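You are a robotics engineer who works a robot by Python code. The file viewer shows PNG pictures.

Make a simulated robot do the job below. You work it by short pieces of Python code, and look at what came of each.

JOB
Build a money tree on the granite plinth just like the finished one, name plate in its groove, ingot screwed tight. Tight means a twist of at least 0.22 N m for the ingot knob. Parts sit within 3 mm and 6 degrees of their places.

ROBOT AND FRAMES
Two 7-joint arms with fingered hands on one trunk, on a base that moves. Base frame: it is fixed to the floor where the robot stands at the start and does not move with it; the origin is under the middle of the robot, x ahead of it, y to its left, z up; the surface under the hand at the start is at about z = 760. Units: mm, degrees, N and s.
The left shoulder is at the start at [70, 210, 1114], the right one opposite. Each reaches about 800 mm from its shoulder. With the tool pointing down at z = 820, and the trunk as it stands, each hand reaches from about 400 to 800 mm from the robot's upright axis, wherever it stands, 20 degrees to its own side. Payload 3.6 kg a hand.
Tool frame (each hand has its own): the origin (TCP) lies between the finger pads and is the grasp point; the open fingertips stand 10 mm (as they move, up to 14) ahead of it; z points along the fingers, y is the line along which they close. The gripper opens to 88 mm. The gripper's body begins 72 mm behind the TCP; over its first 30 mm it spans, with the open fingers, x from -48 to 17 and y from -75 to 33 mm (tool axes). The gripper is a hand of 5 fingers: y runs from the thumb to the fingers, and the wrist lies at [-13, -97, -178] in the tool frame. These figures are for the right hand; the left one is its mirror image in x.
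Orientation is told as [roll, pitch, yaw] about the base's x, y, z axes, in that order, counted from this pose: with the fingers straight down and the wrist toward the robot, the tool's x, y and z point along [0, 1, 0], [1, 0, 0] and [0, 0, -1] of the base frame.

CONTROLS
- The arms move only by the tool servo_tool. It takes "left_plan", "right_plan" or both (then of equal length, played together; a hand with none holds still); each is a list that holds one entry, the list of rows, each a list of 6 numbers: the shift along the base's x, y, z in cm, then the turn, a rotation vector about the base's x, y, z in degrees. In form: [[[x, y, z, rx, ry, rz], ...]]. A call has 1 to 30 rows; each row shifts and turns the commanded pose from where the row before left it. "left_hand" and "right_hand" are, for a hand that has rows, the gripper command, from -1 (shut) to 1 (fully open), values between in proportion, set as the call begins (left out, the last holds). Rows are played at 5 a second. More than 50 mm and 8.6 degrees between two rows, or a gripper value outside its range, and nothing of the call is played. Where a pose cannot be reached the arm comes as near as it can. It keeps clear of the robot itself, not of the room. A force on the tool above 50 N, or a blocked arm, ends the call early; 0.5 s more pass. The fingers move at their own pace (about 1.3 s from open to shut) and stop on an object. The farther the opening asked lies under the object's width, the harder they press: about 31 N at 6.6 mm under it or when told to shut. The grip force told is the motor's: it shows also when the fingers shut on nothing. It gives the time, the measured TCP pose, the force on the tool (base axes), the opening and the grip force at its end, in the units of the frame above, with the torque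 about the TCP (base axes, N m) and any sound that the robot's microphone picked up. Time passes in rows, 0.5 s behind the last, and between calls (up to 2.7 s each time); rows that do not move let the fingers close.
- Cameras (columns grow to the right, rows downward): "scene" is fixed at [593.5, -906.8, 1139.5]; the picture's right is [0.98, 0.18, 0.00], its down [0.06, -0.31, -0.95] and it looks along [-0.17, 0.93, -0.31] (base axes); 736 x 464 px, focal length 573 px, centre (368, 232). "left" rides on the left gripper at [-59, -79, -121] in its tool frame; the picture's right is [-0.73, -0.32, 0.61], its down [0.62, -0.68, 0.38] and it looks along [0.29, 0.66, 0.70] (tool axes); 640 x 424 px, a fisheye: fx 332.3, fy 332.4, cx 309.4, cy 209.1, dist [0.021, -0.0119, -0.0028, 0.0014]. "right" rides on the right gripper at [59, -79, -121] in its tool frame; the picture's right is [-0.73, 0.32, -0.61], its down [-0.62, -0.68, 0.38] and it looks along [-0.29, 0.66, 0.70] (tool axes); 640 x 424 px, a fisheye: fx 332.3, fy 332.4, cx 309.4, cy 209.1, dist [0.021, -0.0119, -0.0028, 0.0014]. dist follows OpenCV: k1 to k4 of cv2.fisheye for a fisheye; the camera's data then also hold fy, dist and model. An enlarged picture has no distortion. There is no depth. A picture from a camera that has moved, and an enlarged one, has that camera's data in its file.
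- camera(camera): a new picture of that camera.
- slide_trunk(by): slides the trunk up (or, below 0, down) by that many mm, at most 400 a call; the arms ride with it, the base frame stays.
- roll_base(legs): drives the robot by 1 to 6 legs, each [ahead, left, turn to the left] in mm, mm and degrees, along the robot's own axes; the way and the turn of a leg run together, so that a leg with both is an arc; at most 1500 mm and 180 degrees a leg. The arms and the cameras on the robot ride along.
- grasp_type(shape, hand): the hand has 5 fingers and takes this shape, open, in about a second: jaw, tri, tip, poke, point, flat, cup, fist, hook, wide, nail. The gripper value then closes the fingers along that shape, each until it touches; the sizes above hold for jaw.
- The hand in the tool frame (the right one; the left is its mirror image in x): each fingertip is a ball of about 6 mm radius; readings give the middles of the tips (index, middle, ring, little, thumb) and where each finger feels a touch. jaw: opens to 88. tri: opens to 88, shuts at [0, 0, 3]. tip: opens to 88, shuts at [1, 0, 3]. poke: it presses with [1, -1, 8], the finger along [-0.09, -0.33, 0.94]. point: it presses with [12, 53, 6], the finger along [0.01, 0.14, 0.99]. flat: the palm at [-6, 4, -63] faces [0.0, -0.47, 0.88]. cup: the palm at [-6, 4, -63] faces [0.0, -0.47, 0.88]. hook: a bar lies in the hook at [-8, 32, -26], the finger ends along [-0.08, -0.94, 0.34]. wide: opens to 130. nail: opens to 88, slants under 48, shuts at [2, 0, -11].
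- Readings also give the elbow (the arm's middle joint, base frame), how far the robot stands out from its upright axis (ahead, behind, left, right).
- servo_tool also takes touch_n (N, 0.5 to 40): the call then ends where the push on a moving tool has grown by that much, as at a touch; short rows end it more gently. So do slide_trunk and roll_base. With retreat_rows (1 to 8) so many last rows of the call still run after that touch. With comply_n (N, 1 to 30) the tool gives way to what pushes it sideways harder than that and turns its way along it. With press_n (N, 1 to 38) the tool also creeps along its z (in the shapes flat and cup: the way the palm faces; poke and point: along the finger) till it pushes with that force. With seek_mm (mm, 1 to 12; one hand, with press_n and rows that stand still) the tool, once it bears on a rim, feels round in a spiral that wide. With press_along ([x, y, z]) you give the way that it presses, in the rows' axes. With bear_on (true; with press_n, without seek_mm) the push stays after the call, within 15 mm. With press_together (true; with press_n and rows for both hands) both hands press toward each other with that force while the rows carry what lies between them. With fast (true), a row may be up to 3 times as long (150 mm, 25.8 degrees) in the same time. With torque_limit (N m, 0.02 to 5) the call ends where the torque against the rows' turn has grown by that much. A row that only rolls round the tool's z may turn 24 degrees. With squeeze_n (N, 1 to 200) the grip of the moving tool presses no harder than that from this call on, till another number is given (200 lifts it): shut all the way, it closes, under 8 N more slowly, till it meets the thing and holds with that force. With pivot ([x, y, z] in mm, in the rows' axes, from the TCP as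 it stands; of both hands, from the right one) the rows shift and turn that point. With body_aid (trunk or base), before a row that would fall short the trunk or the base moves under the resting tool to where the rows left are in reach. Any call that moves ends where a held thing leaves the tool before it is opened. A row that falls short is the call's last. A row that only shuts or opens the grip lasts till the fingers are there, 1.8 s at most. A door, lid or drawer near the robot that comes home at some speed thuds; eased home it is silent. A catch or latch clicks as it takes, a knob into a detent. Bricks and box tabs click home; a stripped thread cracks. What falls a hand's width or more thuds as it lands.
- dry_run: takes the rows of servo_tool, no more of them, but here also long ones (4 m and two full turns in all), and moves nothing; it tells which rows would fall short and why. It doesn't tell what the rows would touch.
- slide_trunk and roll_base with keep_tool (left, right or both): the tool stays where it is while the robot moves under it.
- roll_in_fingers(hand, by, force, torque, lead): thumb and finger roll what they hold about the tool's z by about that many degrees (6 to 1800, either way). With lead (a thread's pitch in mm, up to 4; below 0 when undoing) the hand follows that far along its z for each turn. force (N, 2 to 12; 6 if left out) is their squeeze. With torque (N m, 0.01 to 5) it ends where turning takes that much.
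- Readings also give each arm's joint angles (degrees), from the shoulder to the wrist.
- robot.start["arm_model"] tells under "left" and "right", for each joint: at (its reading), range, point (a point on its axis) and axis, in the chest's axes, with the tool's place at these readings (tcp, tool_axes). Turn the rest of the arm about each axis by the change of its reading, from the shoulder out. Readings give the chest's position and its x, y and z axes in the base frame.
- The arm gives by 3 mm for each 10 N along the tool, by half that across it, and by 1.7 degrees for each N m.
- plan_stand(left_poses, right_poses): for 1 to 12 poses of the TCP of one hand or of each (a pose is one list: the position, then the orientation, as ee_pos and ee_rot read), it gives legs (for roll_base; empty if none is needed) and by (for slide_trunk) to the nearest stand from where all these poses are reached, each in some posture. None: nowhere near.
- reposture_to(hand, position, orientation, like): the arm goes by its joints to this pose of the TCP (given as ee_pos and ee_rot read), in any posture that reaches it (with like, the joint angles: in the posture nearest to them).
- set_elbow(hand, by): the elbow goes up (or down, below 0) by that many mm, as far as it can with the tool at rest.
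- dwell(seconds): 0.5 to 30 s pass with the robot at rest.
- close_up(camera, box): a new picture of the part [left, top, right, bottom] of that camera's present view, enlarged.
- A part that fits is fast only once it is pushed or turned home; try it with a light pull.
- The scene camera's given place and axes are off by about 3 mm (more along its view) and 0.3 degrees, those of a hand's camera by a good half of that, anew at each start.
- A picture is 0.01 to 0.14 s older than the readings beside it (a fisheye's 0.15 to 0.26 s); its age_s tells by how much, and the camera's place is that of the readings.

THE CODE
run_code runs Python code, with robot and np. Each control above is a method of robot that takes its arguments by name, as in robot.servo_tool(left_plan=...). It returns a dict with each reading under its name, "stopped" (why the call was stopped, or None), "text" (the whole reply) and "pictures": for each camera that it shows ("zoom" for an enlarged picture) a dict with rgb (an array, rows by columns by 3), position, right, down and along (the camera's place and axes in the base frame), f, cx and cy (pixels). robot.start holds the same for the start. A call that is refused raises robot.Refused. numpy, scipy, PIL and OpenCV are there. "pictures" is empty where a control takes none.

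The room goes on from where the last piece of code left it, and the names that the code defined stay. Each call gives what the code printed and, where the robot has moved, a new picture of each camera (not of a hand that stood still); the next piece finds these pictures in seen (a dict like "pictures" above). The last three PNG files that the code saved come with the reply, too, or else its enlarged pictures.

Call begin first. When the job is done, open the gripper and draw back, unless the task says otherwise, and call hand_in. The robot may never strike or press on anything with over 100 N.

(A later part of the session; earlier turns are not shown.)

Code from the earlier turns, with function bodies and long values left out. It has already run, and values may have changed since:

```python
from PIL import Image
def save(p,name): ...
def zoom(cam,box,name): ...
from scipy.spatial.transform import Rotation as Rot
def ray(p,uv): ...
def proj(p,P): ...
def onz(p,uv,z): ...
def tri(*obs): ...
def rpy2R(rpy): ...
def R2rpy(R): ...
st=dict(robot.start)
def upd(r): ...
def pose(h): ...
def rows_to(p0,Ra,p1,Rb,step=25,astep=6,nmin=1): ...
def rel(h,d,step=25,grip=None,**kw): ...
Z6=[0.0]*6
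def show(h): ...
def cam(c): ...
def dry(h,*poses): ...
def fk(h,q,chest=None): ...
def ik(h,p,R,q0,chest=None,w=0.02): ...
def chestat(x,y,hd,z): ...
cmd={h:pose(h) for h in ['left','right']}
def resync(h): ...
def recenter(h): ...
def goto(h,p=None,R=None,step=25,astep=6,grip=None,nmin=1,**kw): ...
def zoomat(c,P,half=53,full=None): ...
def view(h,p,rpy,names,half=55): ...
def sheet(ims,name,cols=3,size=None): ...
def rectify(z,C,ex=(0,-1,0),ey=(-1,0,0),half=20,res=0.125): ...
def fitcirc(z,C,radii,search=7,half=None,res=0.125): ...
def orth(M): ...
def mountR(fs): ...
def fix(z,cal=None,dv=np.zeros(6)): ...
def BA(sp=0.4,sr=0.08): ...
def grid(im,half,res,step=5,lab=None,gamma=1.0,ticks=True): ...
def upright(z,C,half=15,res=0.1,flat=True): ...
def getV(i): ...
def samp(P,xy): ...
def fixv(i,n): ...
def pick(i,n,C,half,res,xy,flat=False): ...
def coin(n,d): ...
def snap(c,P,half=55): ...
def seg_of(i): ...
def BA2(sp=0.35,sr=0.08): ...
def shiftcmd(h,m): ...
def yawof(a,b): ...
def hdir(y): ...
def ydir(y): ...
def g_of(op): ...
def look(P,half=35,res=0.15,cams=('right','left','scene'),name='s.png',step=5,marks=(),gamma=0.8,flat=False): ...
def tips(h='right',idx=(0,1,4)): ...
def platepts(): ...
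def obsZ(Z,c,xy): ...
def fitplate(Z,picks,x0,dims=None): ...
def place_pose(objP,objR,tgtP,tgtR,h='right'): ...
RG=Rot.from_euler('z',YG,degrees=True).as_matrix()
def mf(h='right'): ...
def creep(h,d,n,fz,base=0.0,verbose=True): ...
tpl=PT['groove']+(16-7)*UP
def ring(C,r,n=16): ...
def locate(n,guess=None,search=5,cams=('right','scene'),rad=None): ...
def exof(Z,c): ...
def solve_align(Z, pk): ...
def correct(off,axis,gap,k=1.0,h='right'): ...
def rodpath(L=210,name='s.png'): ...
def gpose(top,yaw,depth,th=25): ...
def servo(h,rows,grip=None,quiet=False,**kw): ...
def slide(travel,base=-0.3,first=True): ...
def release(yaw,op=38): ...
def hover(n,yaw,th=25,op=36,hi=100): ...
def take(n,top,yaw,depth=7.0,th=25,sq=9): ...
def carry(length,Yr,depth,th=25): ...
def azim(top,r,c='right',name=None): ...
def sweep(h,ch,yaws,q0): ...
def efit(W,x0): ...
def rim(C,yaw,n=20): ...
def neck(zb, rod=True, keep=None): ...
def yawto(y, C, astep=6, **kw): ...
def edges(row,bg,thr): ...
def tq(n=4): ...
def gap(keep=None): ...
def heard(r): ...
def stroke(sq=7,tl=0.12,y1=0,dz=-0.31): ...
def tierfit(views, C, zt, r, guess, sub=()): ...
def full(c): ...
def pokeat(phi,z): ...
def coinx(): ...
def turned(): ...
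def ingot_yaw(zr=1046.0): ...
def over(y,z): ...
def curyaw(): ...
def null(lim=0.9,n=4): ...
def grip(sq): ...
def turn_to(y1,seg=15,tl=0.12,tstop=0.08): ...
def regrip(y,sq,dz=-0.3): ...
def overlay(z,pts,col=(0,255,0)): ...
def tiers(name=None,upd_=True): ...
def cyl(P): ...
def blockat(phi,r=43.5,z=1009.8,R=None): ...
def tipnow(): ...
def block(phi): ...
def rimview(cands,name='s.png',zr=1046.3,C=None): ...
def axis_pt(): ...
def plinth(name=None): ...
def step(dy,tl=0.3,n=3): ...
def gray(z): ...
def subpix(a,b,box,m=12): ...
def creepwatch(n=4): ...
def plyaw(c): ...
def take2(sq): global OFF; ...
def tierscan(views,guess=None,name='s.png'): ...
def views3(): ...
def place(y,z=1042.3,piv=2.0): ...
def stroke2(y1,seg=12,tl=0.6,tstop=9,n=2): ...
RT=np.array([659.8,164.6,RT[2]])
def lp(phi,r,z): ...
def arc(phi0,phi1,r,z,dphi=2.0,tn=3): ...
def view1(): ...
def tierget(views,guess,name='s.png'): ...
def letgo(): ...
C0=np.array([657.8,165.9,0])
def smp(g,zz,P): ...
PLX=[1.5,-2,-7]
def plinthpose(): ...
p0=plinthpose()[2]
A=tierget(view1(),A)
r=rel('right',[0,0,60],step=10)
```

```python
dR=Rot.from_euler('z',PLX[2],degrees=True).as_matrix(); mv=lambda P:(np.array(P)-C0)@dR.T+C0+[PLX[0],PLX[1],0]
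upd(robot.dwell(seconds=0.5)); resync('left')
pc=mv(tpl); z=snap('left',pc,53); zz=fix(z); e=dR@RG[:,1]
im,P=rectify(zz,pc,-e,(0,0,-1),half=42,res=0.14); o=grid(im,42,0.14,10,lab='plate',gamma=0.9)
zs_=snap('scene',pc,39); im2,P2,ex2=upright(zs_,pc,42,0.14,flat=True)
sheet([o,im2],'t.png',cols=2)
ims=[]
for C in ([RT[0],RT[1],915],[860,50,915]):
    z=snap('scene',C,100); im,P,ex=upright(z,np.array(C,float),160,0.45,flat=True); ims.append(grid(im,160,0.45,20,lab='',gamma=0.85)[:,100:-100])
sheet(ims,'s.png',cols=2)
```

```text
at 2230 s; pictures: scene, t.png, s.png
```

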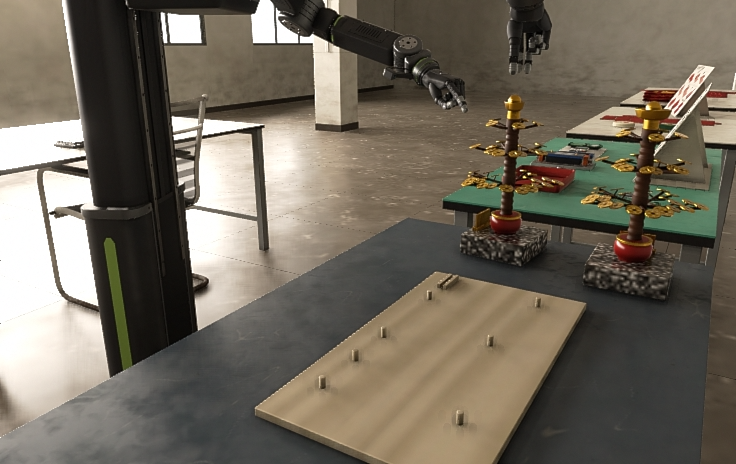

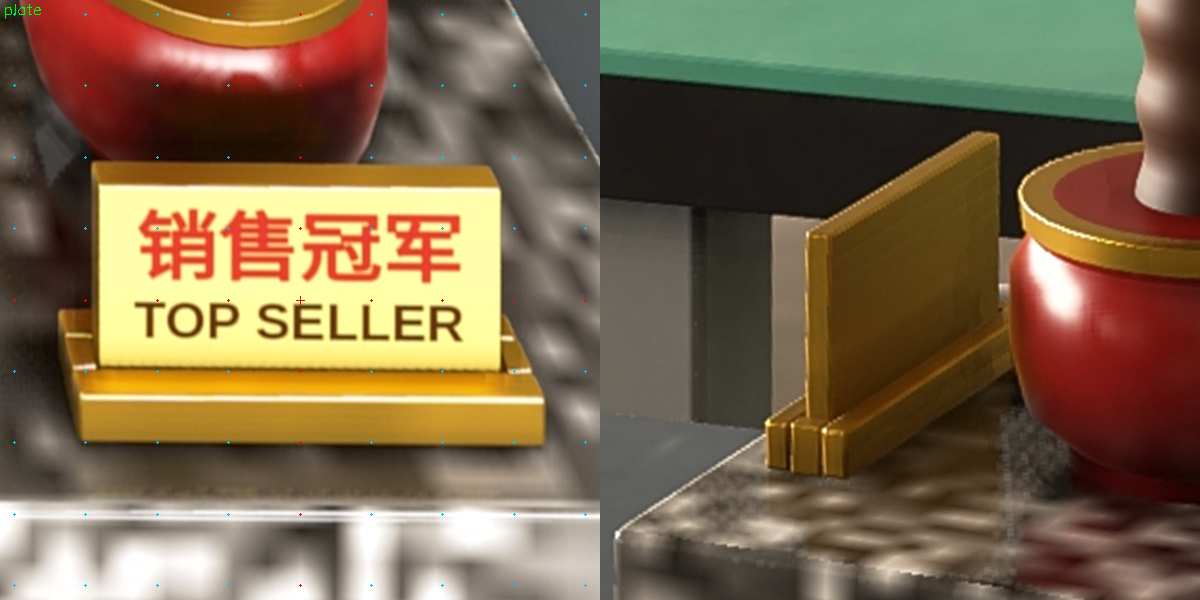

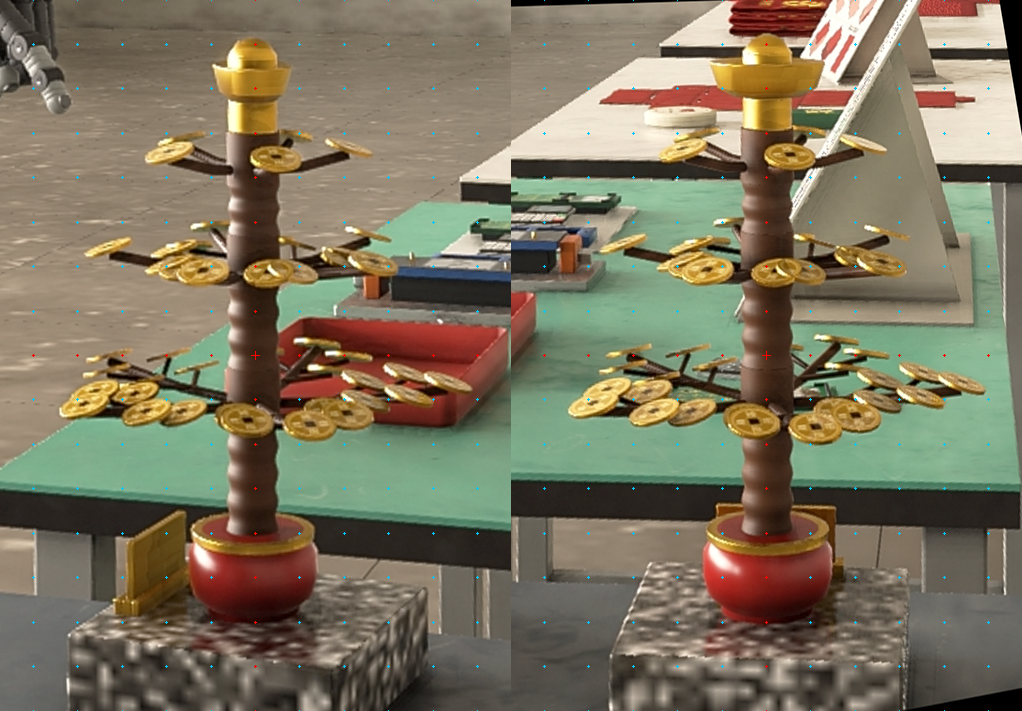

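```python
resync('right'); resync('left')
pL_=cmd['left'][0]+np.array([-90,70,70]); pR_=np.array([560,-60,1130.]); RR_=rpy2R([0,0,40])
print(dry('left',(pL_,cmd['left'][1]))['text'][:100]); print(dry('right',(cmd['right'][0]+[0,0,25],cmd['right'][1]),(pR_,RR_))['text'][:100])
r=goto('left',pL_,cmd['left'][1],step=15); print(r['stopped'])
r=rel('right',[0,0,25],step=12); print(r['stopped']); r=goto('right',pR_,RR_,step=18,astep=4,grip=1); print(r['stopped'])
upd(robot.grasp_type(shape='jaw',hand='left')); servo('left',[Z6]*5,grip=1)
r=upd(robot.dwell(seconds=3)); show('left'); show('right'); print(heard(r)); plinthpose()
z=snap('scene',[760,110,920],150); Image.fromarray(z['rgb'].astype(np.uint8)).save('s.png')
```

```text
every row is in reach
left fingertips at the last pose, as now bent (base frame): [[479.0, 392.0, 10
every row is in reach
right fingertips at the last pose, as now bent (base frame): [[585.0, -29.0, 1
None
None
None
left pos [449.1, 434.1, 1061.4] rot [-0.1, -22.2, -40.9] F [0.1, 0.5, 0.1] T [-0.02, 0.0, -0.01] open 85.5 gf 0.0 q [-47.3, 68.5, 26.6, 108.1, 128.6, -37.4, -75.8] t 2241.7
right pos [558.5, -60.1, 1131.6] rot [-0.1, -0.1, 40.0] F [0.3, 0.3, 0.1] T [0.02, 0.04, -0.05] open 83.0 gf 0.1 q [86.3, 58.7, -98.3, 126.4, 56.7, -52.4, 43.4] t 2241.7
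[]
plinth dx,dy,turn [ 0.34 -0.49 -5.93] rms 5.4 tier targets [64.4 28.4 64.4]
at 2242 s; pictures: scene, right, left, s.png
```

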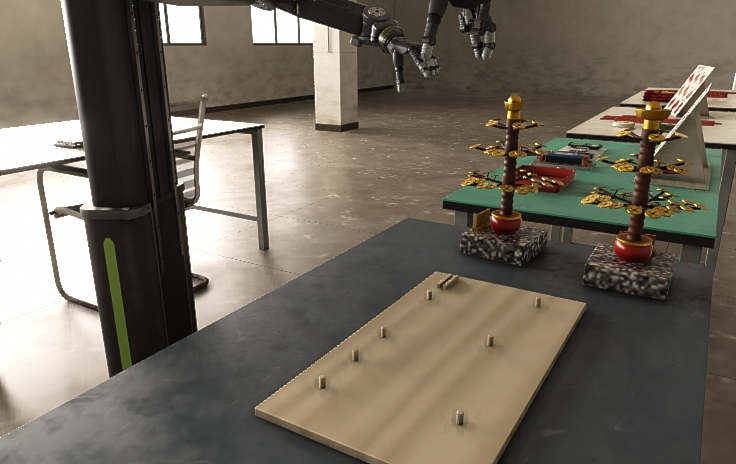

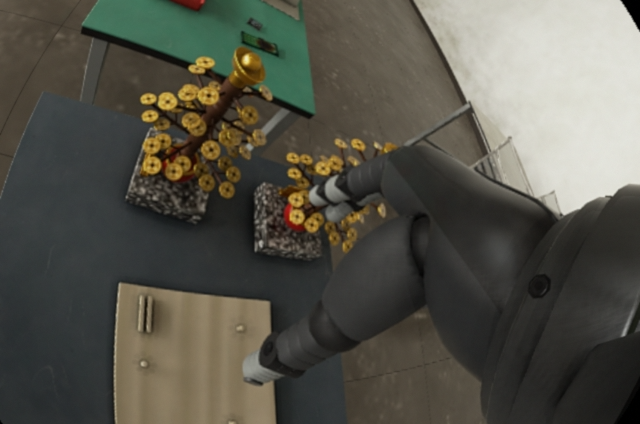

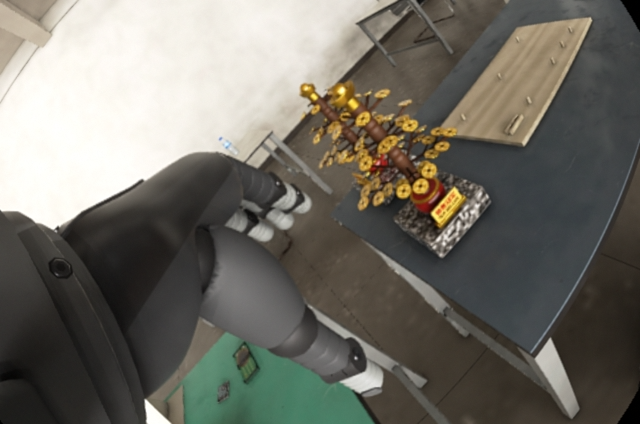

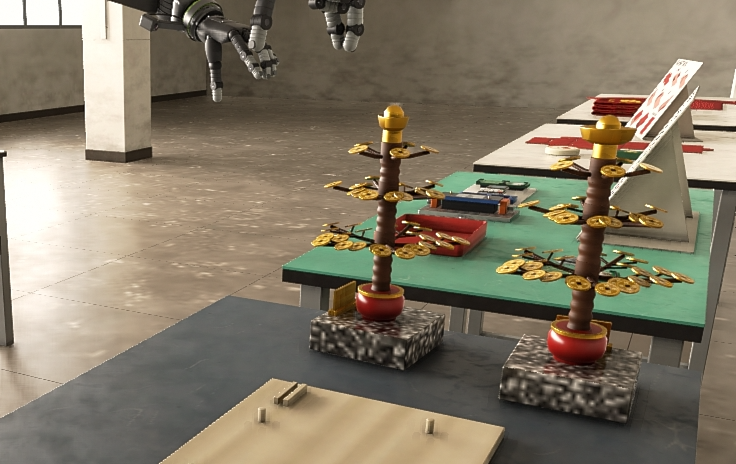

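Request:
hand_in()

```text
Handed in.
```

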